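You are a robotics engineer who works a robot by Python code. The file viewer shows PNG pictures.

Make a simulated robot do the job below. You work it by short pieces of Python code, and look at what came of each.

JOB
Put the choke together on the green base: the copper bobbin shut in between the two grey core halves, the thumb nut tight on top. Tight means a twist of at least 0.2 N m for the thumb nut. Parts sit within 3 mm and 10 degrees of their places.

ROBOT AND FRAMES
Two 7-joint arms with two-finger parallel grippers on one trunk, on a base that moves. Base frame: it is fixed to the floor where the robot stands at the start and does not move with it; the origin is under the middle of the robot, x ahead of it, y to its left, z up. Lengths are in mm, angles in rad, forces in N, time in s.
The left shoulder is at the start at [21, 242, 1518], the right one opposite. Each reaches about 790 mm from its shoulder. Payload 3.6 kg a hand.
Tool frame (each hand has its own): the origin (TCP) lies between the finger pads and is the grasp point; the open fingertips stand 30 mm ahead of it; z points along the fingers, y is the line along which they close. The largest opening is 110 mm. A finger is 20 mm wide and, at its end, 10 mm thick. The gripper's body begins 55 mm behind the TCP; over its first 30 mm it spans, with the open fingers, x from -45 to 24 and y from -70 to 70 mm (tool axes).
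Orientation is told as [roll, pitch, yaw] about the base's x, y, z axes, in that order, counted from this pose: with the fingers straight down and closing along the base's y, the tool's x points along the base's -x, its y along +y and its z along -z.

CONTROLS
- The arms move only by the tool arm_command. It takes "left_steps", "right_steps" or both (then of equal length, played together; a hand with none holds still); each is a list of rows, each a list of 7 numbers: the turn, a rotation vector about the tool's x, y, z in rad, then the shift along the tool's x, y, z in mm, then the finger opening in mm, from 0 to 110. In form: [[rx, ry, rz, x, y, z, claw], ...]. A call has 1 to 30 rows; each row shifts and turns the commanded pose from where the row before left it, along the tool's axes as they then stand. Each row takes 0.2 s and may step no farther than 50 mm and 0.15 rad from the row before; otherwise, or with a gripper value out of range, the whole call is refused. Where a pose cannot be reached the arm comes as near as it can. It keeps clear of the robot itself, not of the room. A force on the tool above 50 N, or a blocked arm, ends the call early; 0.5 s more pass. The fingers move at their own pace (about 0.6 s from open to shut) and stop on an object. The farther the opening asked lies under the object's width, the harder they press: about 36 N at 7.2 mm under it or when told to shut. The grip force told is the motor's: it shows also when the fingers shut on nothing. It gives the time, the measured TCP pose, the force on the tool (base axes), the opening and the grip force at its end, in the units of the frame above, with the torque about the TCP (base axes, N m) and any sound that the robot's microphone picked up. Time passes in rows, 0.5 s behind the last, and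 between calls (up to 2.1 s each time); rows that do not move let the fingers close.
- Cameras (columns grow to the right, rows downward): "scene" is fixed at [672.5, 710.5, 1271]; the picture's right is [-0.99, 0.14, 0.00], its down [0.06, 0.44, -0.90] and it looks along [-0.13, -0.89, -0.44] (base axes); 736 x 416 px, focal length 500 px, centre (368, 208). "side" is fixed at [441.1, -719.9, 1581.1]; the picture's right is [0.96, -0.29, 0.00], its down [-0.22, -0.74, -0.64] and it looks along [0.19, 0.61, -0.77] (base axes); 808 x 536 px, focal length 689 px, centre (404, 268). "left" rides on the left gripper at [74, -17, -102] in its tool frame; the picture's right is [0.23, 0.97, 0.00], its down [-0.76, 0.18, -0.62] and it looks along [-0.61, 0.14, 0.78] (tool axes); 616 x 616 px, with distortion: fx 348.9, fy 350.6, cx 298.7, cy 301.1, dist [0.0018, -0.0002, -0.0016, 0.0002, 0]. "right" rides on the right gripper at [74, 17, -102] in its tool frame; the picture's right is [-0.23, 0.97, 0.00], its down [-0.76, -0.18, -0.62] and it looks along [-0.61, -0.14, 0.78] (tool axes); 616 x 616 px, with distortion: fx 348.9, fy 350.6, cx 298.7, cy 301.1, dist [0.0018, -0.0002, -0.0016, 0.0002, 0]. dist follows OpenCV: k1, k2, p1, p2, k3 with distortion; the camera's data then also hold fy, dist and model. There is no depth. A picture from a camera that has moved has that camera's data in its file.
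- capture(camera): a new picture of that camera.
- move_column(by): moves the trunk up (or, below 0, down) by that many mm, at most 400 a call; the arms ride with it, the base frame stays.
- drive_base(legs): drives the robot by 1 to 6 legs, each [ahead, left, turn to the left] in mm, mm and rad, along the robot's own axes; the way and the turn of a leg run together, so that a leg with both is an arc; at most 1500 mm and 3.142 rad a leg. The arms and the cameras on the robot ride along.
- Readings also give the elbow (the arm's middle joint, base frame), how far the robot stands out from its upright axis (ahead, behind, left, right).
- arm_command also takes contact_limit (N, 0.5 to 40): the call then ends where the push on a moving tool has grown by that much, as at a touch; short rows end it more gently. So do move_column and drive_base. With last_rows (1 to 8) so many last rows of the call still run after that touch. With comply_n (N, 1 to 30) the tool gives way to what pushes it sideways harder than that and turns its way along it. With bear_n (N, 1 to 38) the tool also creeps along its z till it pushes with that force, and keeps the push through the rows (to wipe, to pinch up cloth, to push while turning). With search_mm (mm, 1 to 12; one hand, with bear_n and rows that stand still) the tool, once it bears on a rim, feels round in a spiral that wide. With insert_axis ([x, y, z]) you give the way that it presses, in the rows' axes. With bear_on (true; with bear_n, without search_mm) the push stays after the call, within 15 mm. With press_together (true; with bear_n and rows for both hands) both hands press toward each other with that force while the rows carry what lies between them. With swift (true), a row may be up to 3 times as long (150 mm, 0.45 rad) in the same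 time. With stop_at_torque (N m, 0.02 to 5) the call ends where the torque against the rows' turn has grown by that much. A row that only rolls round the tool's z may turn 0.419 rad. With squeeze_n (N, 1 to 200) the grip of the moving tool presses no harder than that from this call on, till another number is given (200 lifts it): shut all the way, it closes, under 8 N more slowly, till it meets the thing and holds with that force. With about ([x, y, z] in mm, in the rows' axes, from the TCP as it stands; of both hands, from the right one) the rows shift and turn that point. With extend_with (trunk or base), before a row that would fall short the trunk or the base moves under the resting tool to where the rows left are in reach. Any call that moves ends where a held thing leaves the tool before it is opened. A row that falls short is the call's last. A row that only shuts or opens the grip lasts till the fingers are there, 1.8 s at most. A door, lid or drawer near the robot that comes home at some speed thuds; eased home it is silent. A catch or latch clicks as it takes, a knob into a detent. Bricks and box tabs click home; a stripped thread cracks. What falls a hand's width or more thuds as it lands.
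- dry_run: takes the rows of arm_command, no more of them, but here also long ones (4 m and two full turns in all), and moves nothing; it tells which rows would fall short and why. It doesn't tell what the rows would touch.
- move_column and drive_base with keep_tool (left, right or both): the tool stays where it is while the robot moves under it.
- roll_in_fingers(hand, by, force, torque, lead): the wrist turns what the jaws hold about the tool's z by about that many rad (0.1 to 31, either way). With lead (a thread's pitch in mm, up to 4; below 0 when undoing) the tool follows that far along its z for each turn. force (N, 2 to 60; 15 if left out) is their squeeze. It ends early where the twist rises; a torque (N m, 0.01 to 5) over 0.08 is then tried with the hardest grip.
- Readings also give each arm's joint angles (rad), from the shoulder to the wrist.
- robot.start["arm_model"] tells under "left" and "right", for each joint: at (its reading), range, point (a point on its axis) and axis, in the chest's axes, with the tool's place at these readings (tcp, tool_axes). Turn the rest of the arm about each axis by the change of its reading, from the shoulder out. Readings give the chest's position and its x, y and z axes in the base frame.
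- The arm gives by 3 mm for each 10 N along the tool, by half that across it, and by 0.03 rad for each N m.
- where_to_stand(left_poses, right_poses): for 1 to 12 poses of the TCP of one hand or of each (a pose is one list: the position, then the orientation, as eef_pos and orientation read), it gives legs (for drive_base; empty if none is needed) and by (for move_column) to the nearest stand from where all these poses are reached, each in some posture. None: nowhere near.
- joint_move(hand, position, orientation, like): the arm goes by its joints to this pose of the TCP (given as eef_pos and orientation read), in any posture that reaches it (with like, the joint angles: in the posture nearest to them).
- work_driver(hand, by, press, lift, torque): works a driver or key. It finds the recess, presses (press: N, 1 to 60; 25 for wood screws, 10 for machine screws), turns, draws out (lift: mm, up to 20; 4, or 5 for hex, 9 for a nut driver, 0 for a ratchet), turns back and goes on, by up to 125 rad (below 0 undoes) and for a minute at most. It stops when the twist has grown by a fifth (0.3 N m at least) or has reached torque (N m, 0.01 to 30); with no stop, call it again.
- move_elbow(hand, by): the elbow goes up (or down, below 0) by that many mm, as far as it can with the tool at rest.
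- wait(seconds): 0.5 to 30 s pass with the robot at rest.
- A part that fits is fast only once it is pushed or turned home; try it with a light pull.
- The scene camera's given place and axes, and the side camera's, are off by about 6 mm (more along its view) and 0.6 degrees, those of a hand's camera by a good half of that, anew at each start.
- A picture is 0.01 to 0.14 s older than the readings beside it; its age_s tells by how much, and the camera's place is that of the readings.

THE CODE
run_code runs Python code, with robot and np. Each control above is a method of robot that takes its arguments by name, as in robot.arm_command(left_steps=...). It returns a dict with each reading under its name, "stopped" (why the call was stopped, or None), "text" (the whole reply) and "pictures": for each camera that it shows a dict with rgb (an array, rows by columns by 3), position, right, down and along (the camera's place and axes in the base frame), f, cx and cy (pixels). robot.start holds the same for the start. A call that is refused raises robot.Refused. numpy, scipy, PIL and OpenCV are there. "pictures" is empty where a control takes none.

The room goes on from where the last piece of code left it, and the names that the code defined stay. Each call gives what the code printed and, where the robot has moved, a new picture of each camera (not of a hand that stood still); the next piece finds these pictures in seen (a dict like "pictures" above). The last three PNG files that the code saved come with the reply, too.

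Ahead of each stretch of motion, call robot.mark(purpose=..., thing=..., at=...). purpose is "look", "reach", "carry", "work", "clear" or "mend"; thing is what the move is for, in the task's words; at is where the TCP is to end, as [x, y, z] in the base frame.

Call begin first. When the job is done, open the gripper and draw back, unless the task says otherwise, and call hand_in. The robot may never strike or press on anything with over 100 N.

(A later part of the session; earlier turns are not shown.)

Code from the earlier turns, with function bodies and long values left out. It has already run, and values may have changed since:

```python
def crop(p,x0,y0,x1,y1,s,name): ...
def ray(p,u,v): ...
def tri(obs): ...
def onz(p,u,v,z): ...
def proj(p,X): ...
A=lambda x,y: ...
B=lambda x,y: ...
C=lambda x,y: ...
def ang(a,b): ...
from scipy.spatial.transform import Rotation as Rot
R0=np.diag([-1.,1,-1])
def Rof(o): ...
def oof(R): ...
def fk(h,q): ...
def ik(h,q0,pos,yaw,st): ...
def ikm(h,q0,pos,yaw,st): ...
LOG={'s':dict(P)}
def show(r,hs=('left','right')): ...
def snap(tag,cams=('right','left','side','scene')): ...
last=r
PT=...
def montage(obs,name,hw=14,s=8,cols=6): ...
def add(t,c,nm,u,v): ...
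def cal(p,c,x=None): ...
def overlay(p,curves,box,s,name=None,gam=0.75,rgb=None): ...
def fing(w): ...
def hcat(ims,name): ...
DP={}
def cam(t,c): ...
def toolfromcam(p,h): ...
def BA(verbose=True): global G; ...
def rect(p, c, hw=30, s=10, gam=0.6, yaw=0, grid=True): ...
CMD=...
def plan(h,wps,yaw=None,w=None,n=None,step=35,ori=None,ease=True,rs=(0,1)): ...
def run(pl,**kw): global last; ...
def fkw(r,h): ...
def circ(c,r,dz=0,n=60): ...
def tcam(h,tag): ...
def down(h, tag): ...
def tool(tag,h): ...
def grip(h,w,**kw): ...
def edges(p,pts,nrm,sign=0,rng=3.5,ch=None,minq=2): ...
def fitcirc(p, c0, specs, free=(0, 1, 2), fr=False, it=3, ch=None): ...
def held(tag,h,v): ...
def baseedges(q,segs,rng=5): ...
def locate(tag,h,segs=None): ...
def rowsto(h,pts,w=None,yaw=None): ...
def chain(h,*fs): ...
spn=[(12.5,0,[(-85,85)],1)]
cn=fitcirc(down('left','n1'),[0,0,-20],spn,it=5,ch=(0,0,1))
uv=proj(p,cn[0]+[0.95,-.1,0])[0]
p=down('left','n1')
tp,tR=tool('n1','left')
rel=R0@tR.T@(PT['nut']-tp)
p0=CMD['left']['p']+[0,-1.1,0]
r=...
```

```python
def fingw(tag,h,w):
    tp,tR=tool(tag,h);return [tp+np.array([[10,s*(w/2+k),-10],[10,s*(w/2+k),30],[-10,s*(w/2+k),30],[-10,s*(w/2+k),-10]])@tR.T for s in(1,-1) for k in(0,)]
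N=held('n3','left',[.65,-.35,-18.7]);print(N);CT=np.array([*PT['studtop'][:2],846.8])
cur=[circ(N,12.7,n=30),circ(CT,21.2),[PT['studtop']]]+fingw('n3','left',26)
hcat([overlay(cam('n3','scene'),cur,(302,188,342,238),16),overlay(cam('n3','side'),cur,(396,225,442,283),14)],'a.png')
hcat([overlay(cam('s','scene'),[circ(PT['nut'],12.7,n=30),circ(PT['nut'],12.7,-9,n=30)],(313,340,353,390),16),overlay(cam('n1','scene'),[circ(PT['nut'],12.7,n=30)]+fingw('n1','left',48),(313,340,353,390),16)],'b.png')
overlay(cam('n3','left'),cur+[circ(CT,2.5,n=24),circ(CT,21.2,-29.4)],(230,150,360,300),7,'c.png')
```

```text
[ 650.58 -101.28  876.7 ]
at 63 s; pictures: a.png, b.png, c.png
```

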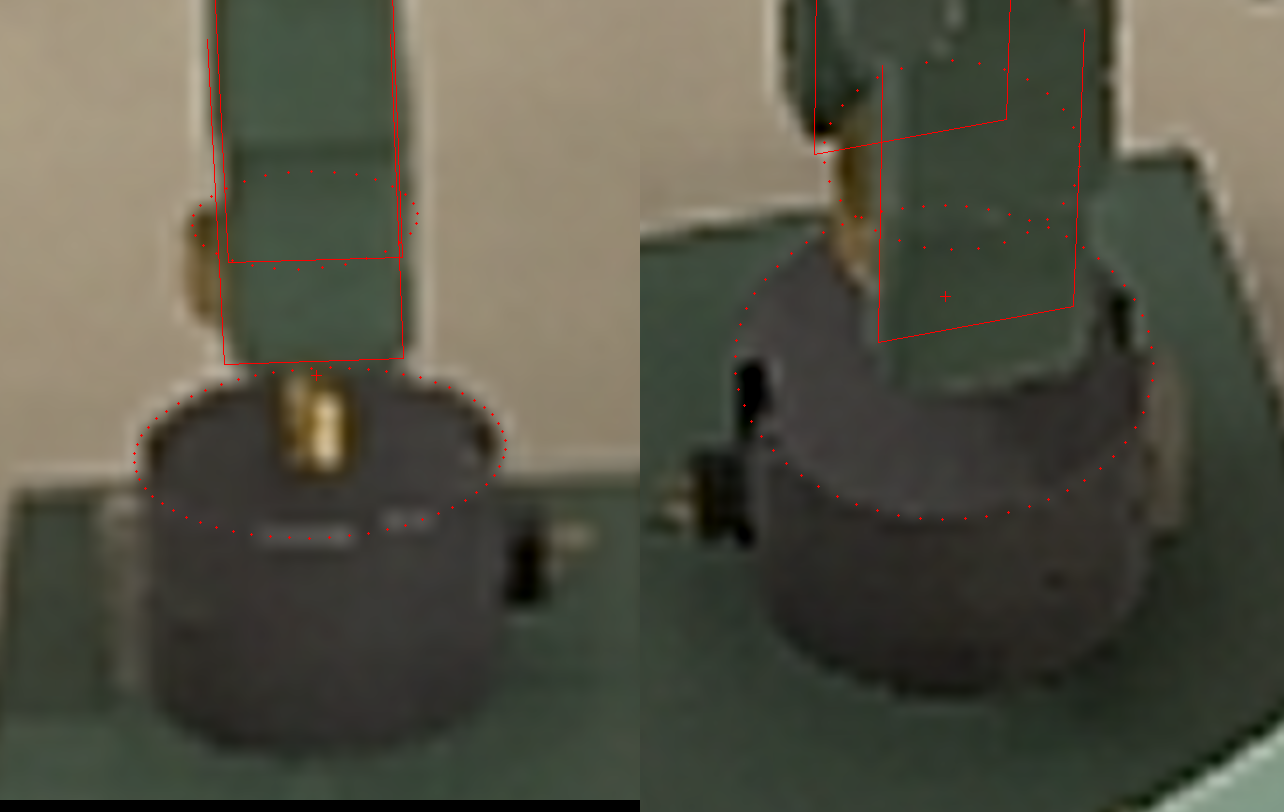

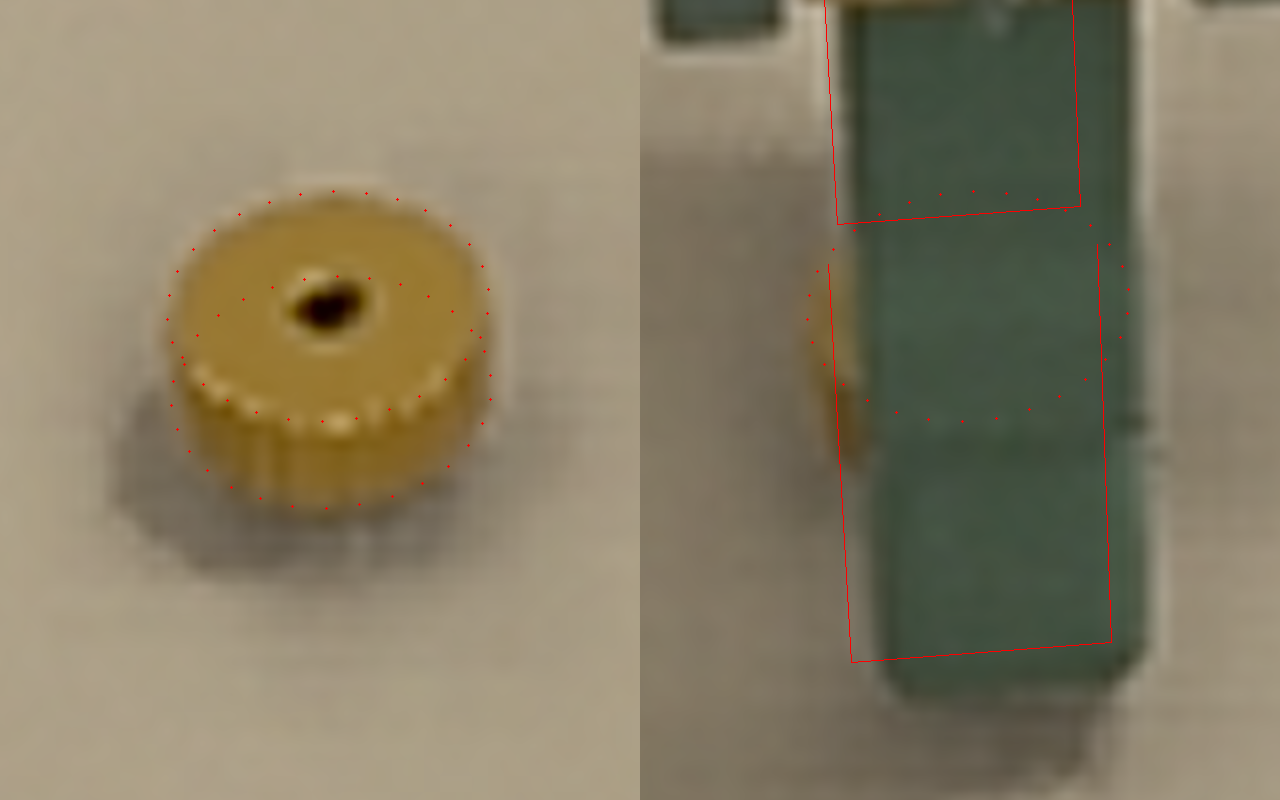

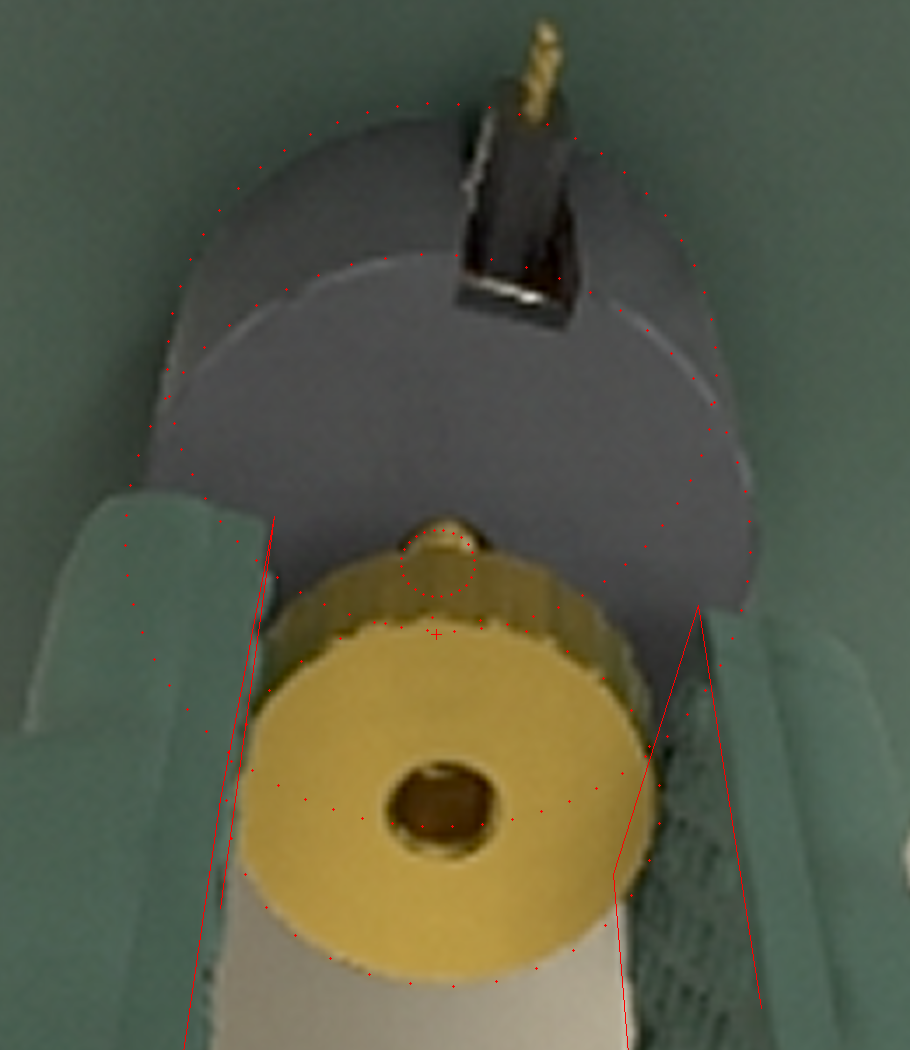

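```python
holdn=np.array([1.6,-.12,-20.3])
p0=CMD['left']['p']+[-1.4,-.45,0]
r=run({'left':rowsto('left',[p0+[0,0,-d] for d in(1,2.5,4,5,6,7,8,9,10)])},contact_limit=4);snap('n4',('left','side','scene'))
locate('n4','left');N=held('n4','left',holdn);print(N)
def views(tag,N):
    cur=[circ(N,12.7,n=30),circ(CT,21.2),[PT['studtop']]]
    hcat([overlay(cam(tag,'scene'),cur,(302,188,342,238),12),overlay(cam(tag,'left'),cur,(230,150,360,310),4)],'a.png')
views('n4',N)
```

```text
left cmd [ 648.7  -102.45  887.  ] read-cmd [ 0.1   0.35 -1.4 ] ori [-4.  0.  7.]
stopped: None t 64.8
left [648.8, -102.1, 885.6] [-0.004, 0.0, -0.053] [-0.1, -0.2, -0.5] [0.0, 0.03, -0.02] 24.6 16.8 [1.232, -0.086, -1.759, 1.18, 1.688, -1.531, 1.777]
  left joints allow a turn about the tool's z of [4.712, -1.222]
  robot x, y, heading [237.3, -13.2, -0.032]
  chest position [264.4, -15.7, 1294.1]
located [ 648.88 -101.31  886.05] [ -1.52   0.04 -54.72] minus cmd [ 0.18  1.14 -0.95] [('c1c2', 27), ('c4c3', 30), ('c4c1', 30), ('c2c3', 5)] rms px 0.13
[ 650.47 -101.55  865.75]
at 65 s; pictures: scene, left, side, a.png
```

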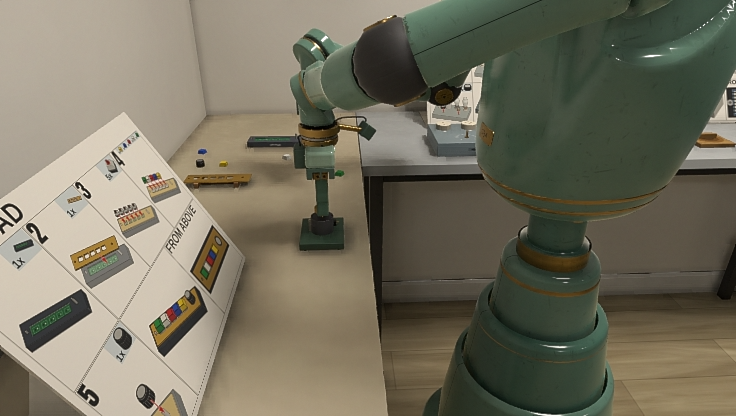

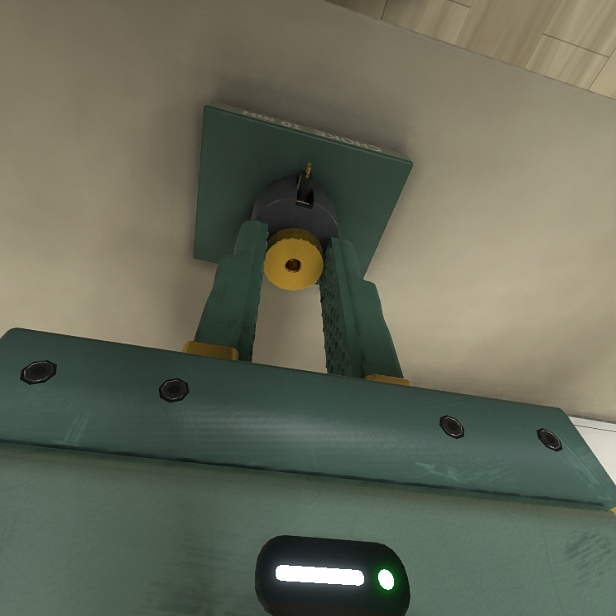

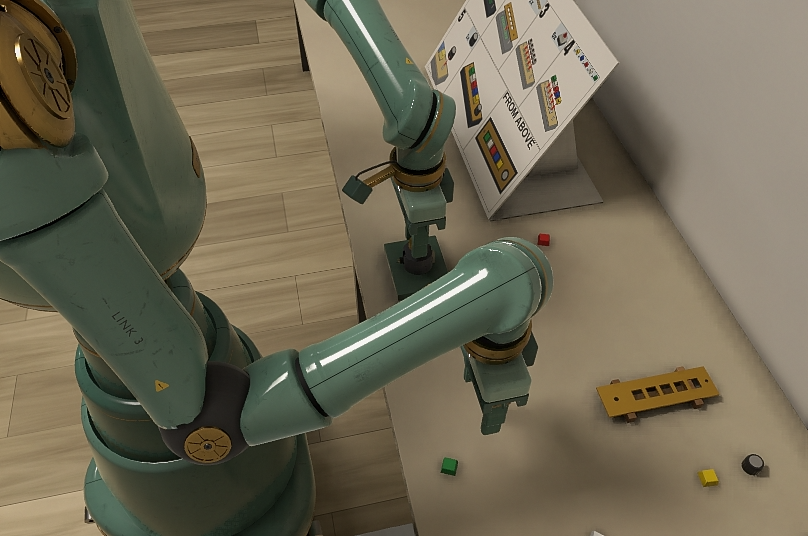

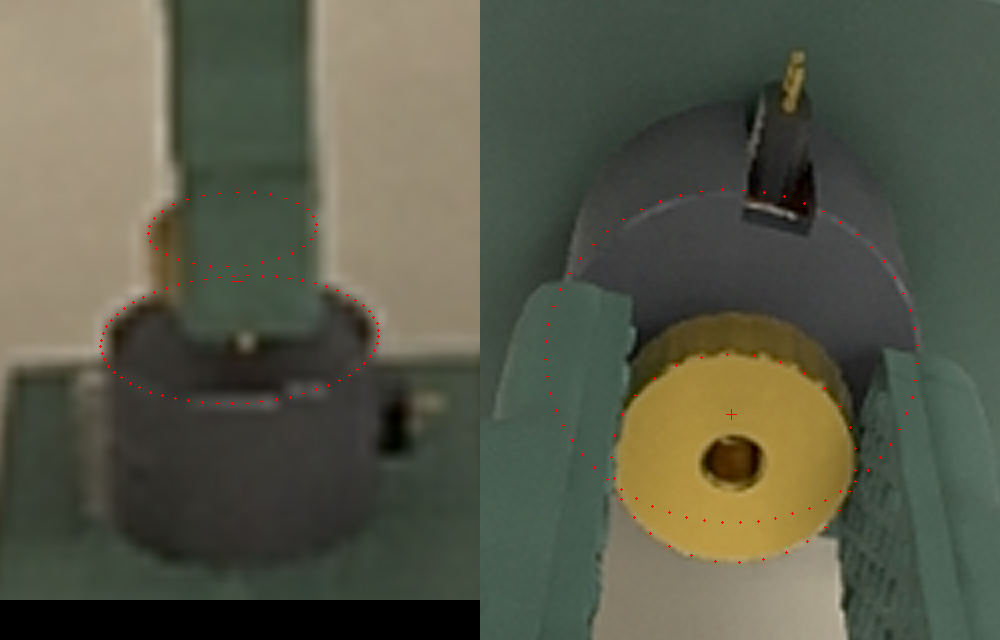

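```python
p0=CMD['left']['p']
r=run({'left':rowsto('left',[p0+[0,0,-d] for d in(.7,1.4,2.1,2.8,3.5,4.2)])},contact_limit=4);snap('n5',('left','side','scene'))
print(r['text'][:400])
locate('n5','left');N=held('n5','left',holdn);print(N);views('n5',N)
```

```text
left cmd [ 648.7  -102.45  882.8 ] read-cmd [0.6  0.25 0.8 ] ori [-4.  2.  7.]
stopped: stopped in row 3 (left hand): the force on the tool changed by as much as was asked; the commanded pose now lies on the row's line, as far along as the tool got t 66.0
left [649.3, -102.2, 883.6] [-0.004, 0.002, -0.053] [-2.2, -0.4, 0.8] [0.02, 0.03, -0.01] 24.6 17.4 [1.229, -0.089, -1.758, 1.173, 1.686, -1.527, 1.77]
  left joints allow a turn about the tool's z of [4.712, -1.222]
  robot x, y, heading [237.3, -13.2, -0.032]
  chest position [264.0, -15.8, 1294.1]
  stopped in row 3 (left hand) the force on the tool changed by as much as was asked; the commanded pose now lies on the row's line, as far along as the tool got
t: 66.0
left_eef_pos: [649.3, -102.2, 883.6]
left_orientation: [-0.004, 0.002, -0.053]
left_force: [-2.2, -0.4, 0.8]
left_ft_torque: [0.02, 0.03, -0.01]
left_opening: 24.6
left_finger_force: 17.4
left_joint angles: [1.229, -0.089, -1.758, 1.173, 1.686, -1.527, 1.77]
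left_elbow: [570.4, 161.9, 1162.1]
right_eef_pos: [641.1, -369.0, 904.1]
right_orientation: [-0.001, 0.002, -0.072]
right_force: [0.2
located [ 648.94 -101.47  884.37] [ -2.82  -0.04 -55.25] minus cmd [0.24 0.98 1.57] [('c1c2', 27), ('c4c3', 30), ('c4c1', 30), ('c2c3', 6)] rms px 0.18
[ 650.53 -101.74  864.07]
at 66 s; pictures: scene, side, a.png
```

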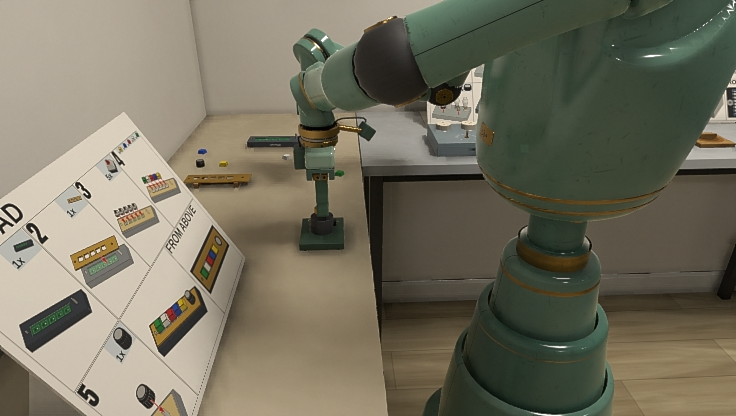

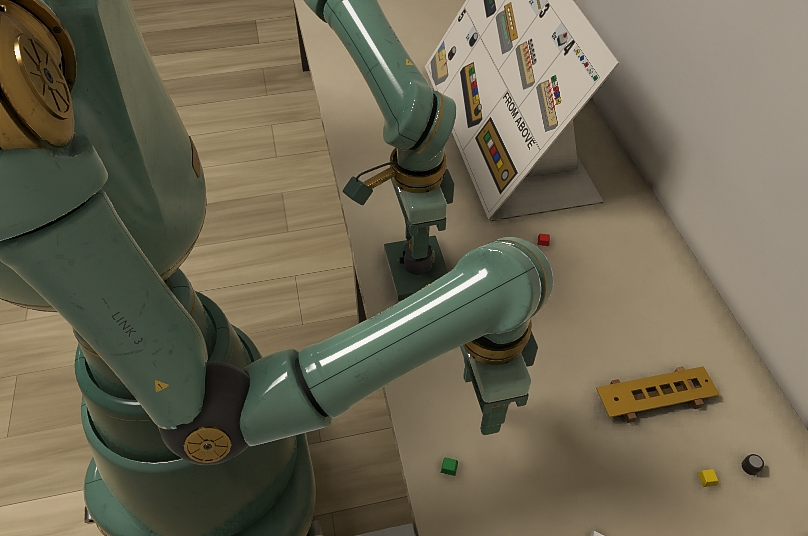

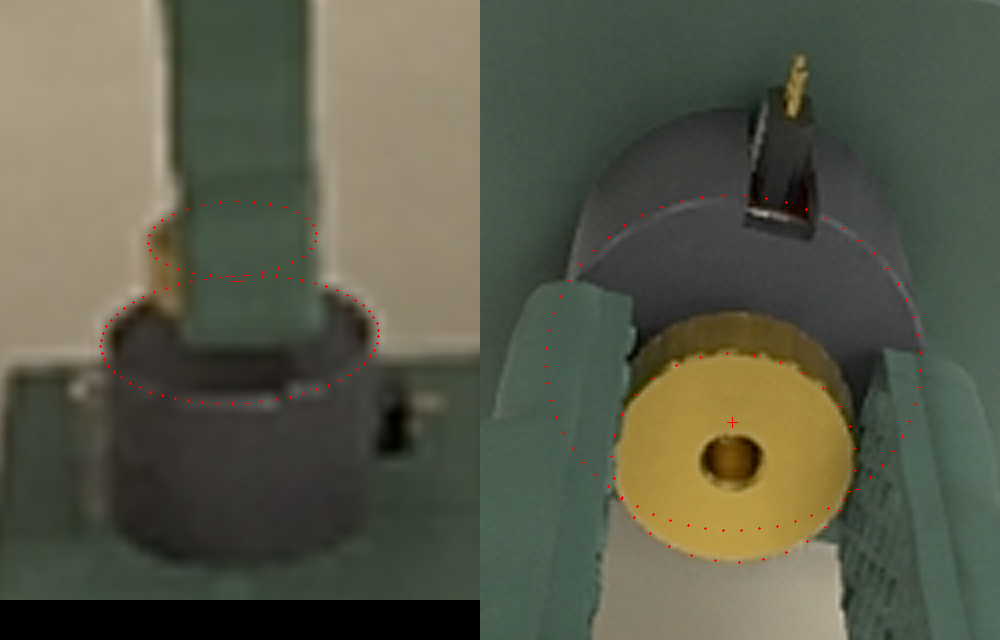

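```python
CMD['left']['p']=np.array([648.7,-102.45,885.3])
def raw(h,rows,**kw):
    global last
    r=robot.arm_command(**{h+'_steps':rows},**kw);last=r;show(r,[h]);return r
robot.mark(purpose='work',thing='thumb nut',at=[650,-102,881])
r=raw('left',[[0,0,0,.3,0,0.5,0]]+[[0,0,.145,0,0,0,0]]*20,about=[-1.5,0,0],bear_n=4,stop_at_torque=0.15);snap('n6',('left','side','scene'))
print(fkw(r,'left'))
locate('n6','left');N=held('n6','left',holdn);print(N);views('n6',N)
```

```text
stopped: None t 70.7
left [654.1, -101.5, 885.4] [0.005, 0.006, -2.962] [5.7, -2.3, 3.7] [-0.07, -0.09, 0.01] 24.6 17.7 [1.154, -0.08, -1.642, 1.159, 1.609, -1.62, -1.141]
  left joints allow a turn about the tool's z of [1.745, -4.189]
  robot x, y, heading [237.3, -13.2, -0.032]
  chest position [264.7, -15.3, 1294.9]
[ 653.81 -101.85  885.18]
located [ 651.02 -101.91  883.58] [    2.39     4.56 -2957.66] minus cmd [ 2.32  0.54 -1.72] [('c1c2', 30), ('c4c3', 21), ('c4c1', 13), ('c2c3', 30)] rms px 0.19
[ 649.52 -102.11  863.28]
at 71 s; pictures: scene, left, side, a.png
```

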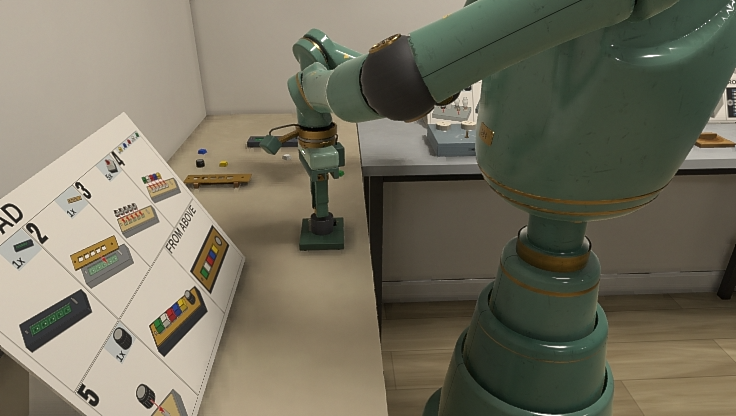

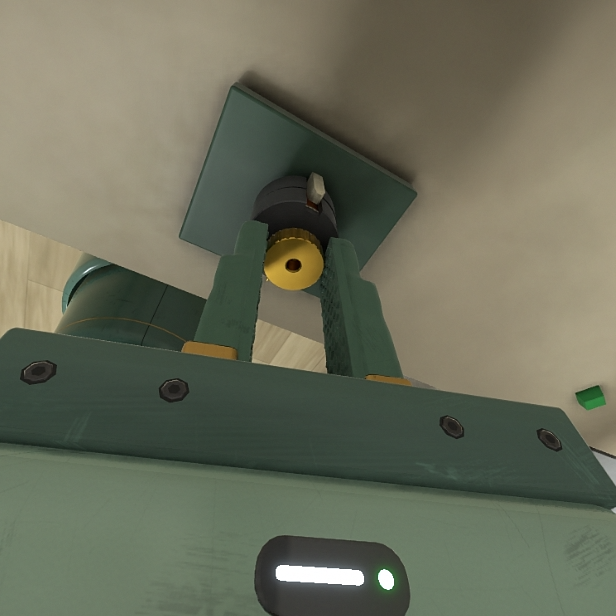

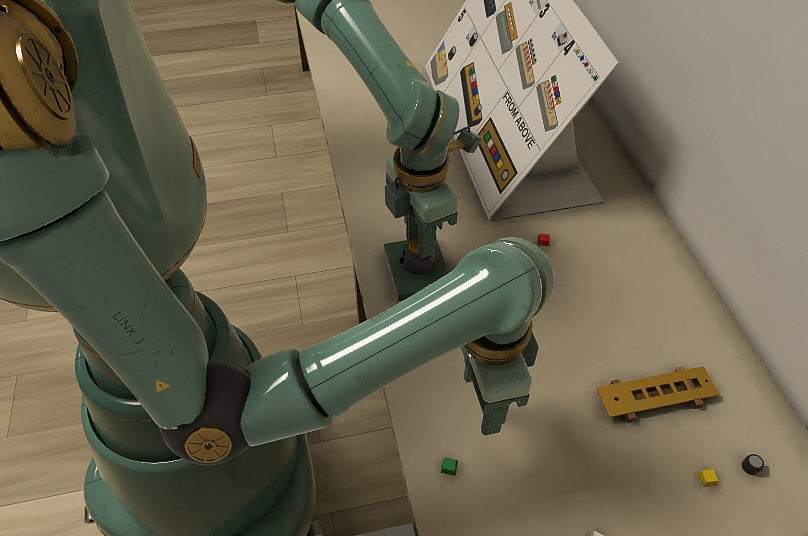

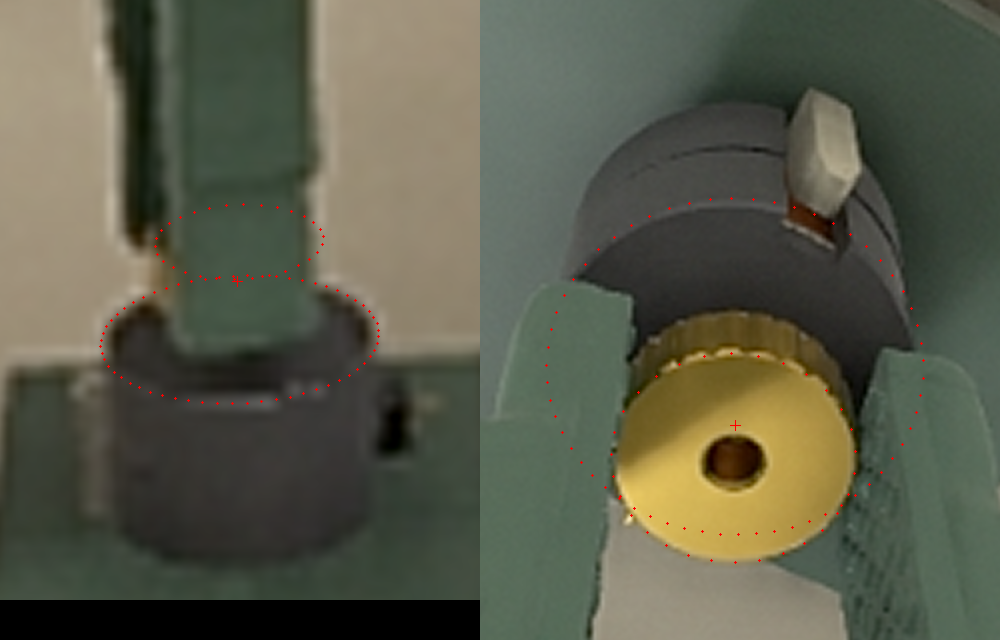

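```python
CMD['left']=dict(p=np.array([651.38,-102.25,883.5]),R=Rof([0,0,-0.06-2.9]),w=0)
a,c=chain('left',lambda:rowsto('left',[CMD['left']['p']],w=34),lambda:rowsto('left',[[650.3,-102.7,883.5]],w=34))
rows=a+[[0,0,-2.9/8,0,0,0,34]]*8;c['R']=Rof([0,0,-0.06])
r=run({'left':(rows,c)});snap('n7',('left','side','scene'))
locate('n7','left');print(fkw(r,'left'))
N=np.array([*PT['studtop'][:2],863.7]);views('n7',N)
hcat([rect(cam(t,'left'),N,hw=20,s=11) for t in('n5','n6','n7')],'b.png')
```

```text
left cmd [ 650.3 -102.7  883.5] read-cmd [-1.1  0.1 -1.1] ori [-4.  0.  6.]
stopped: None t 74.2
left [649.2, -102.6, 882.4] [-0.004, 0.0, -0.054] [0.2, 0.4, 0.3] [0.02, 0.0, 0.0] 34.3 0.0 [1.187, -0.082, -1.695, 1.166, 1.648, -1.578, 1.768]
  left joints allow a turn about the tool's z of [4.712, -1.222]
  robot x, y, heading [237.3, -13.2, -0.032]
  chest position [264.3, -15.1, 1294.5]
located [ 650.52 -101.25  882.83] [ -1.02   1.98 -55.76] minus cmd [ 0.22  1.45 -0.67] [('c1c2', 25), ('c4c3', 30), ('c4c1', 30), ('c2c3', 8)] rms px 0.23
[ 650.22 -102.25  884.76]
at 74 s; pictures: scene, left, side, a.png, b.png
```

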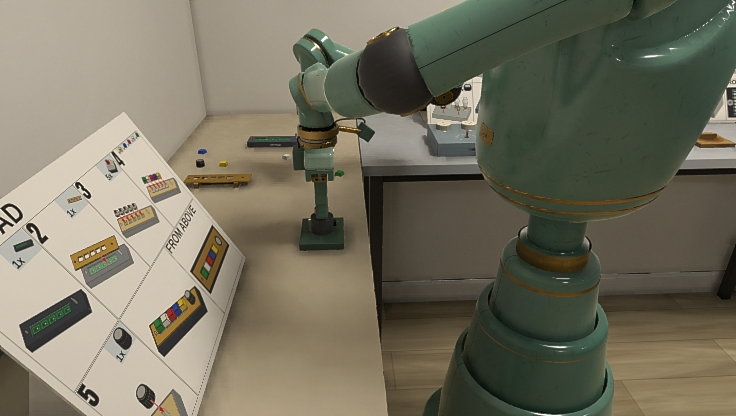

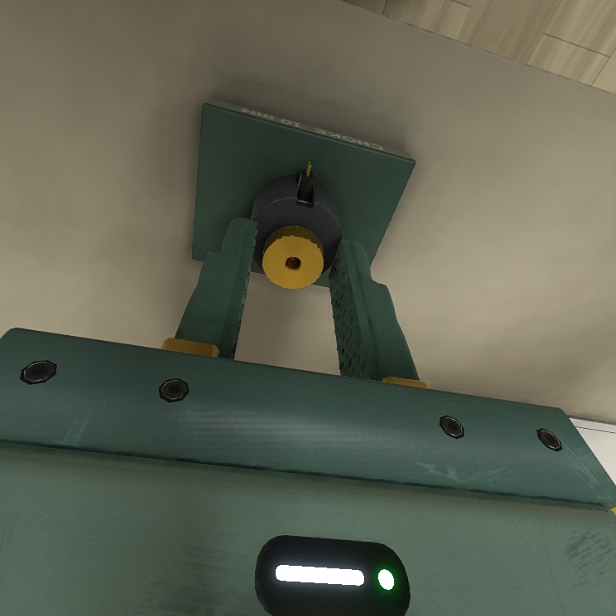

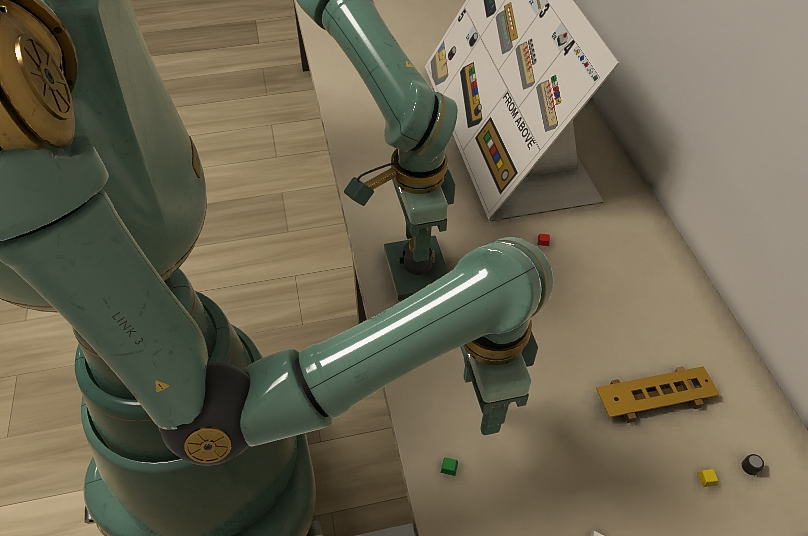

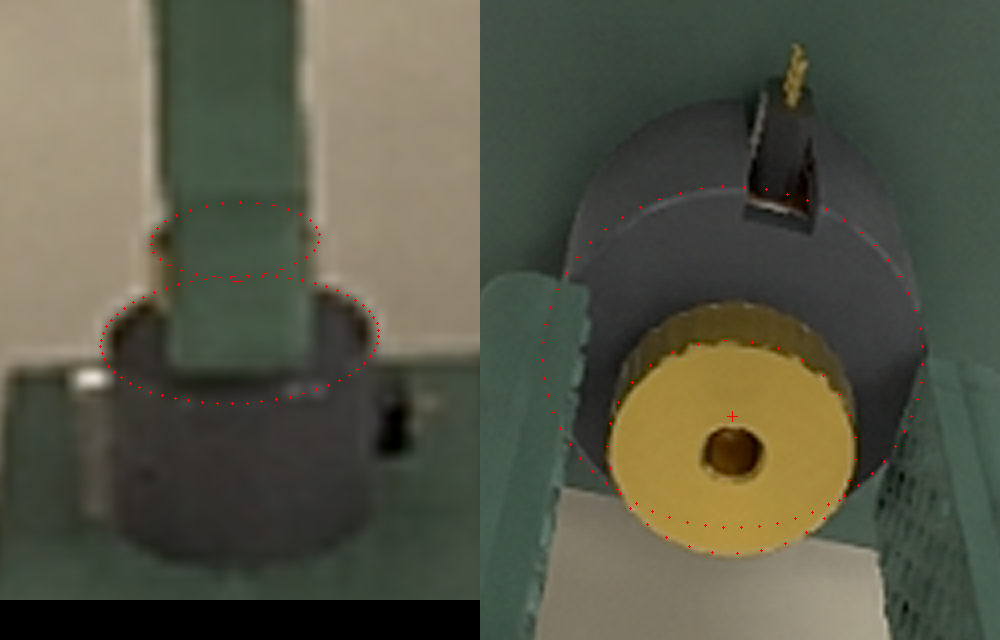

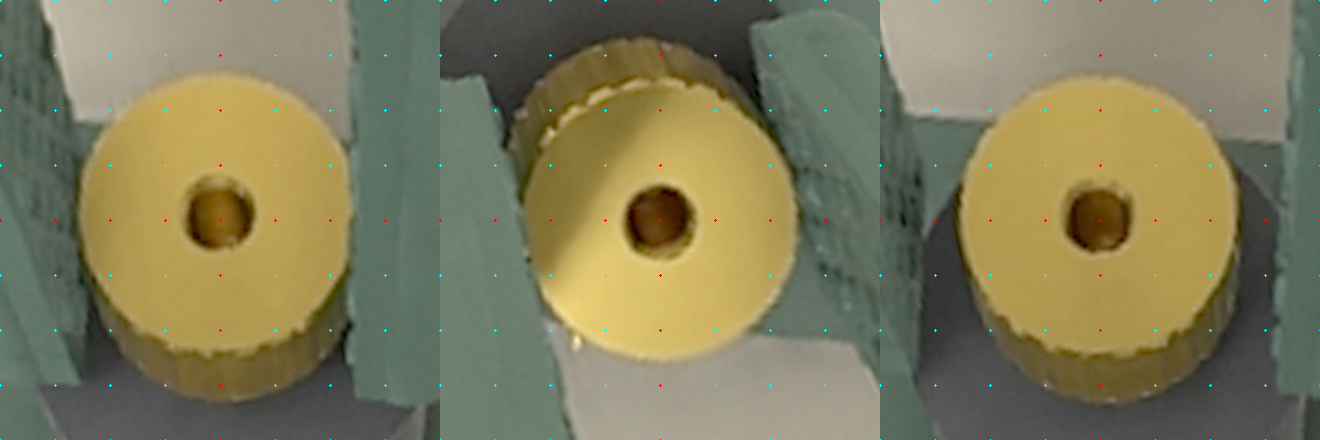

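```python
r=robot.roll_in_fingers(hand='left',by=12.6,force=15,lead=0.8);last=r;show(r,['left']);snap('n8',('left','side','scene'))
locate('n8','left');print(fkw(r,'left'))
views('n8',N)
hcat([rect(cam(t,'left'),N,hw=20,s=11) for t in('n7','n8')],'b.png')
```

```text
stopped: None t 100.5
left [650.9, -103.1, 881.6] [-0.001, -0.008, 3.046] [-0.2, 0.0, 0.0] [0.02, 0.0, 0.0] 38.2 0.1 [1.016, -0.093, -1.436, 1.147, 1.492, -1.785, -1.426]
  robot x, y, heading [237.3, -13.2, -0.032]
  chest position [264.3, -15.1, 1294.6]
  fingers rolled 12.601
  strokes 5
located [ 648.11 -102.07  881.07] [   1.66   -7.47 3045.06] minus cmd [-2.19  0.63 -2.43] [('c1c2', 30), ('c4c3', 24), ('c4c1', 9), ('c2c3', 21)] rms px 0.17
[ 650.1  -104.1   883.24]
at 100 s; pictures: scene, left, side, a.png, b.png
```

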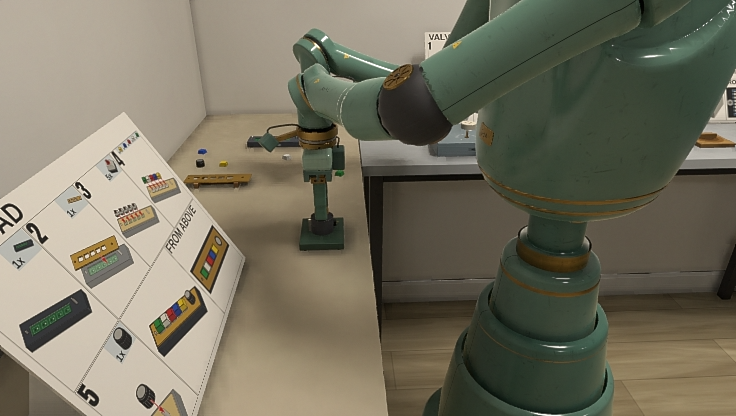

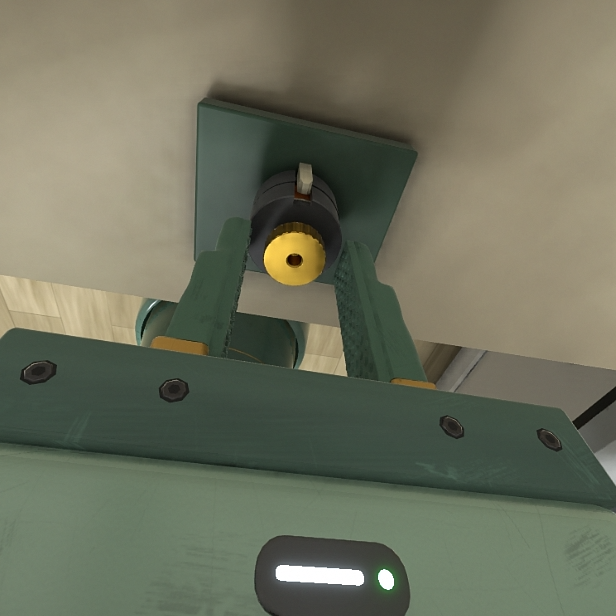

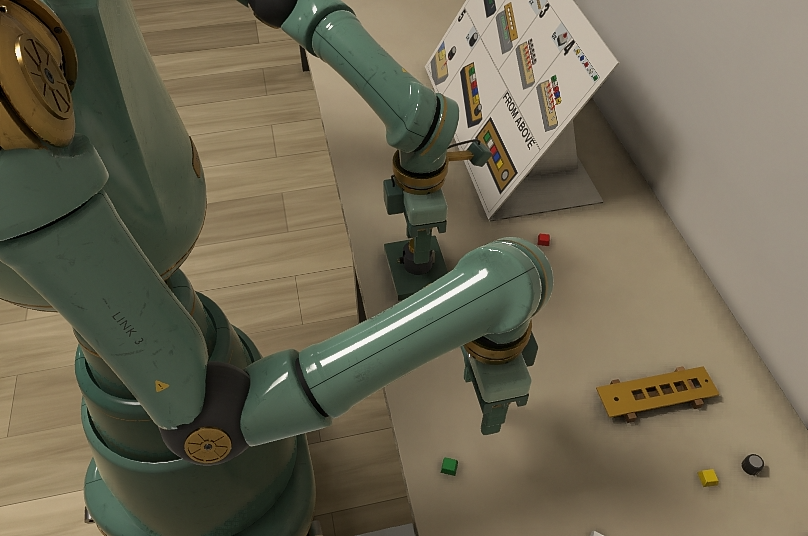

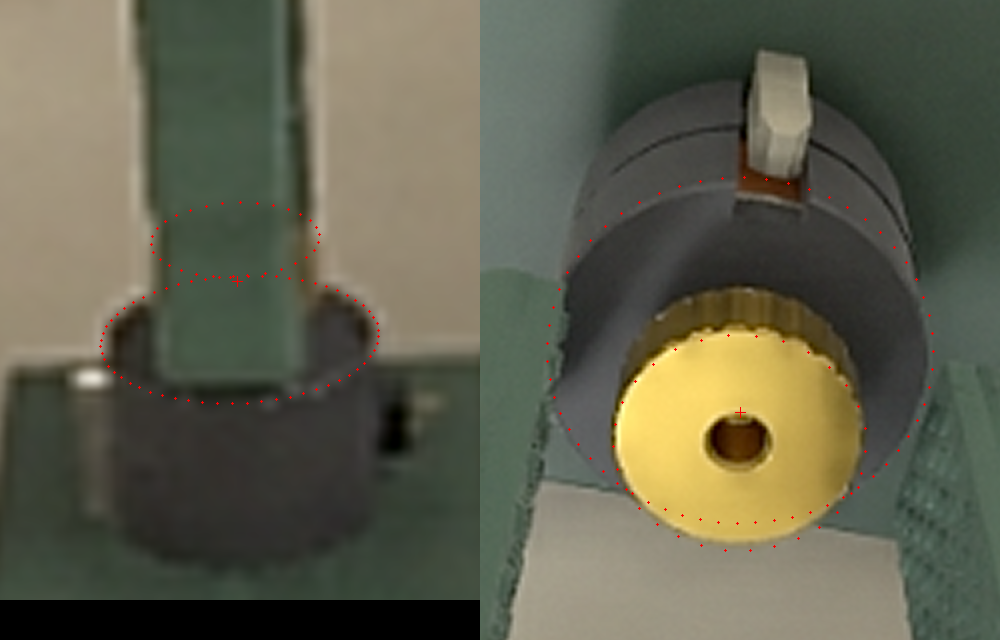

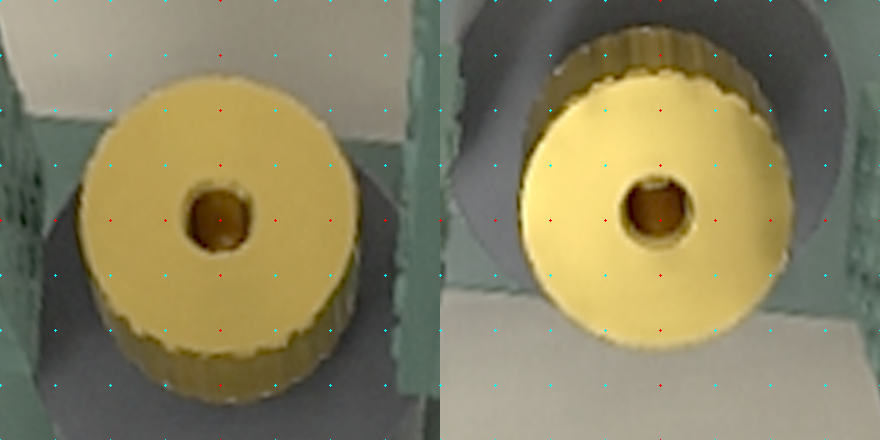

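```python
r=robot.roll_in_fingers(hand='left',by=19,force=15,lead=0.8);last=r;show(r,['left']);snap('n9',('left','side','scene'))
print(r['text'][-500:])
locate('n9','left');print(fkw(r,'left'))
N=np.array([*PT['studtop'][:2],861]);views('n9',N)
hcat([rect(cam(t,'left'),N,hw=20,s=11) for t in('n7','n8','n9')],'b.png')
```

```text
stopped: it turns too hard, or the strokes slip, at about 0.45 N m t 164.0
left [651.3, -101.8, 878.8] [0.005, 0.003, 0.931] [-0.4, 0.2, -0.5] [0.05, 0.03, -0.02] 37.9 0.1 [1.258, -0.11, -1.82, 1.136, 1.728, -1.47, 2.723]
  robot x, y, heading [237.3, -13.2, -0.032]
  chest position [264.6, -14.4, 1293.2]
  fingers rolled 14.643
  strokes 12
8.2
right_finger_force: 0.0
right_joint angles: [0.284, 0.38, -0.021, 1.747, 2.539, 2.529, 2.269]
right_elbow: [363.2, -373.7, 1014.0]
trunk travel left (down, up): [-407.0, 356.0]
robot x, y, heading: [237.3, -13.2, -0.032]
stands out: [475.0, 278.0, 301.0, 419.0]
chest position: [264.6, -14.4, 1293.2]
chest axes: [[0.9971, -0.0307, -0.0692], [0.0307, 0.9995, 0.0001], [0.0692, -0.0022, 0.9976]]
fingers rolled: 14.643
strokes: 12
stopped: it turns too hard, or the strokes slip, at about 0.45 N m
located [ 652.74 -103.37  884.5 ] [  6.52   2.89 928.23] minus cmd [ 2.44 -0.67  1.  ] [('c1c2', 2), ('c4c3', 1), ('c4c1', 1), ('c2c3', 2)] rms px 0.77
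[ 651.17 -102.82  879.18]
at 164 s; pictures: scene, left, side, a.png, b.png
```

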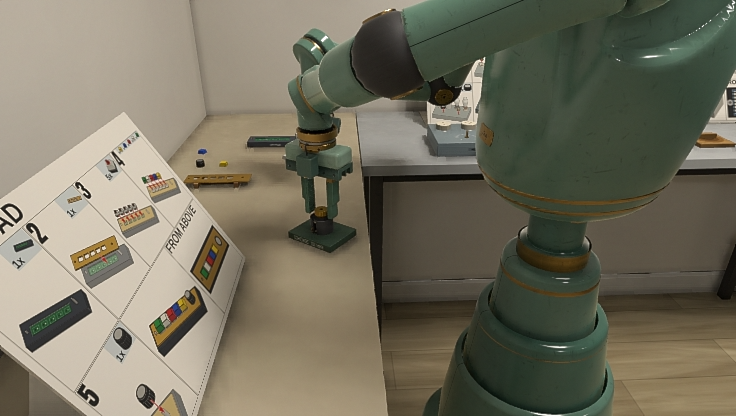

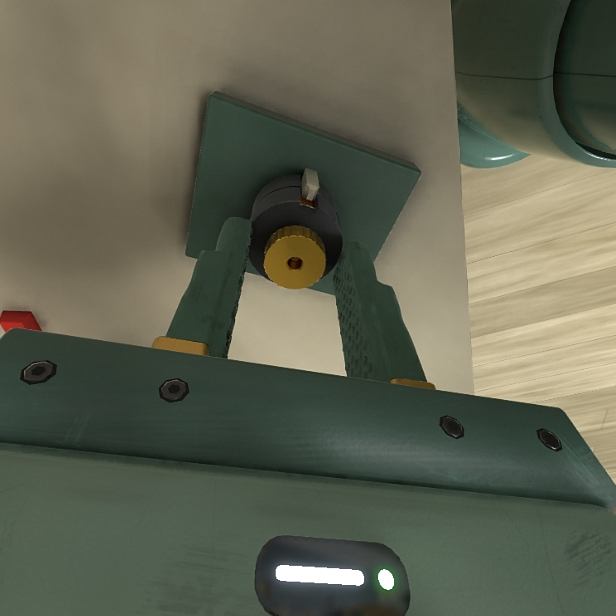

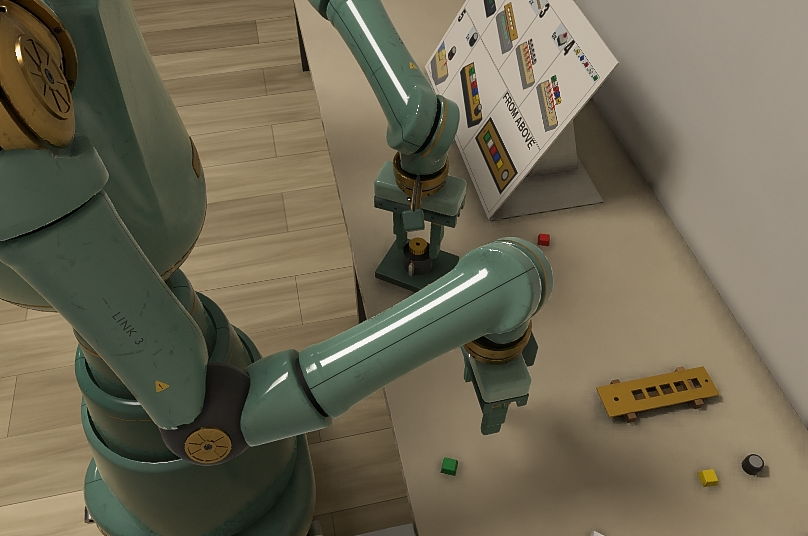

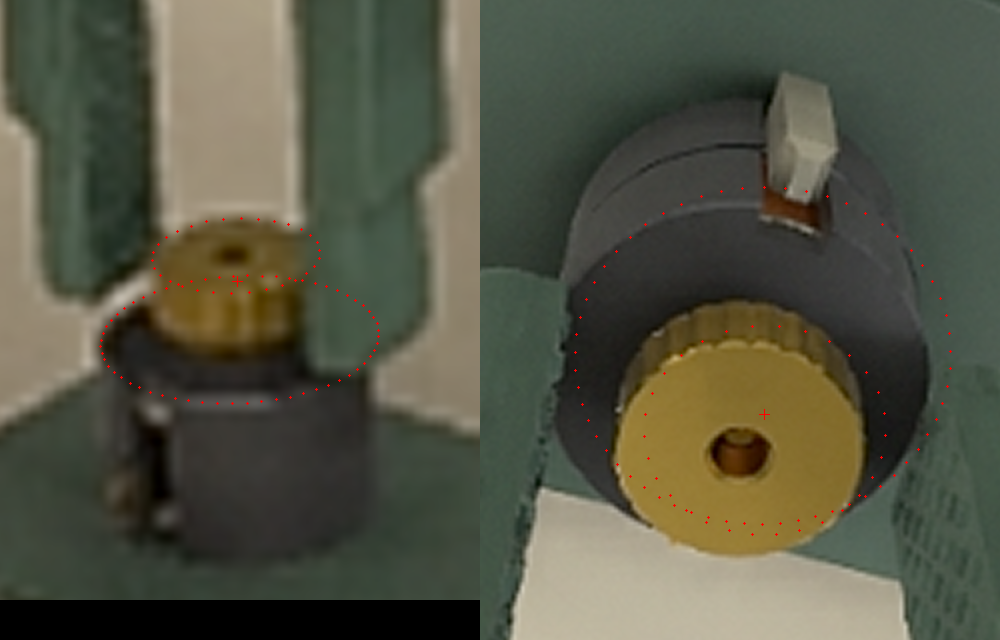

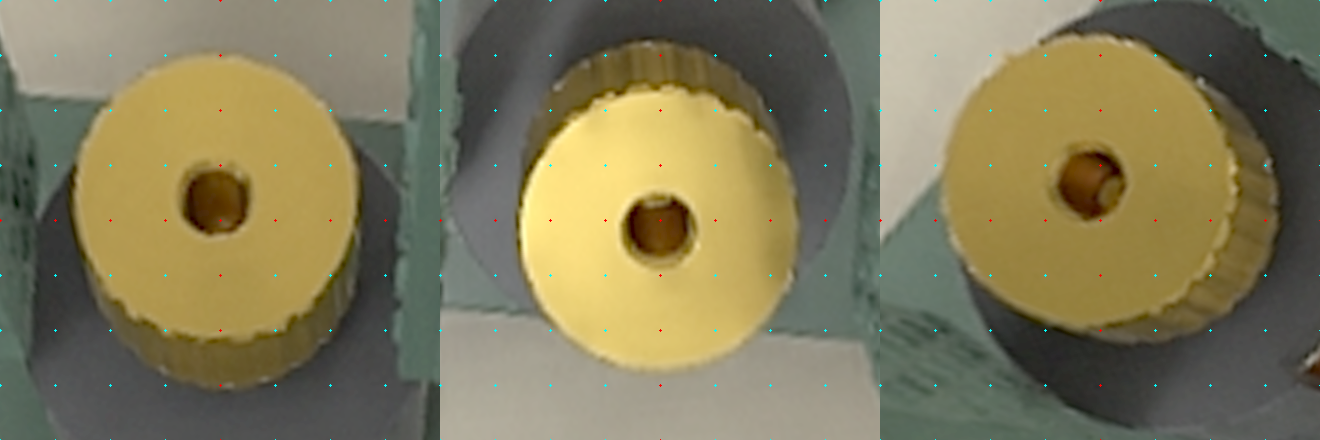

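```python
print(last['text'])
PT0={k:np.array(v) for k,v in PT.items()}
def setbase(th,d=(0,0)):
    Rz=Rot.from_euler('z',th).as_matrix();c=PT0['studtop']
    for k in('c1','c2','c3','c4','keytop','studtop'): PT[k]=c+Rz@(PT0[k]-c)+[*d,0]
DP['n9','left']=np.zeros(6);q=cam('n9','left')
a=onz(q,209,94,817.3);b=onz(q,421,172,817.3);print(a,b,np.linalg.norm(a-b))
d=b-a;d0=PT0['c3']-PT0['c2'];TH=(np.arctan2(d[1],d[0])-np.arctan2(d0[1],d0[0]))%(2*np.pi)-2*np.pi;print(TH,np.degrees(TH))
setbase(TH);locate('n9','left')
box=lambda:[np.array([PT[k] for k in('c1','c2','c3','c4','c1')]),[PT['keytop']]]
hcat([overlay(cam('n9','scene'),box(),(280,195,365,260),8),overlay(cam('n9','side'),box(),(368,225,468,305),6.5)],'a.png')
hcat([rect(cam('n9','left'),[*PT['studtop'][:2],861.5],hw=20,s=12),overlay(cam('n9','left'),box(),(170,80,440,320),3)],'b.png')
```

```text
t: 164.0
left_eef_pos: [651.3, -101.8, 878.8]
left_orientation: [0.005, 0.003, 0.931]
left_force: [-0.4, 0.2, -0.5]
left_mean force: [-0.32, 0.4, 0.45]
left_ft_torque: [0.05, 0.03, -0.02]
left_opening: 37.9
left_finger_force: 0.1
left_joint angles: [1.258, -0.11, -1.82, 1.136, 1.728, -1.47, 2.723]
left_elbow: [571.5, 156.4, 1171.3]
right_eef_pos: [641.3, -368.9, 904.1]
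right_orientation: [-0.001, 0.002, -0.072]
right_force: [0.2, 0.5, -0.5]
right_mean force: [0.27, -0.06, 0.12]
right_ft_torque: [0.01, 0.03, 0.02]
right_opening: 58.2
right_finger_force: 0.0
right_joint angles: [0.284, 0.38, -0.021, 1.747, 2.539, 2.529, 2.269]
right_elbow: [363.2, -373.7, 1014.0]
trunk travel left (down, up): [-407.0, 356.0]
robot x, y, heading: [237.3, -13.2, -0.032]
stands out: [475.0, 278.0, 301.0, 419.0]
chest position: [264.6, -14.4, 1293.2]
chest axes: [[0.9971, -0.0307, -0.0692], [0.0307, 0.9995, 0.0001], [0.0692, -0.0022, 0.9976]]
fingers rolled: 14.643
strokes: 12
stopped: it turns too hard, or the strokes slip, at about 0.45 N m
[ 660.75 -166.62  817.3 ] [587.64 -99.63 817.3 ] 99.15652595201084
-2.2383972941759964 -128.25071782978796
located [ 651.3  -101.37  878.89] [  8.72   4.03 925.21] minus cmd [ 1.    1.33 -4.61] [('c1c2', 8), ('c4c3', 21), ('c4c1', 13), ('c2c3', 23)] rms px 0.33
at 164 s; pictures: a.png, b.png
```

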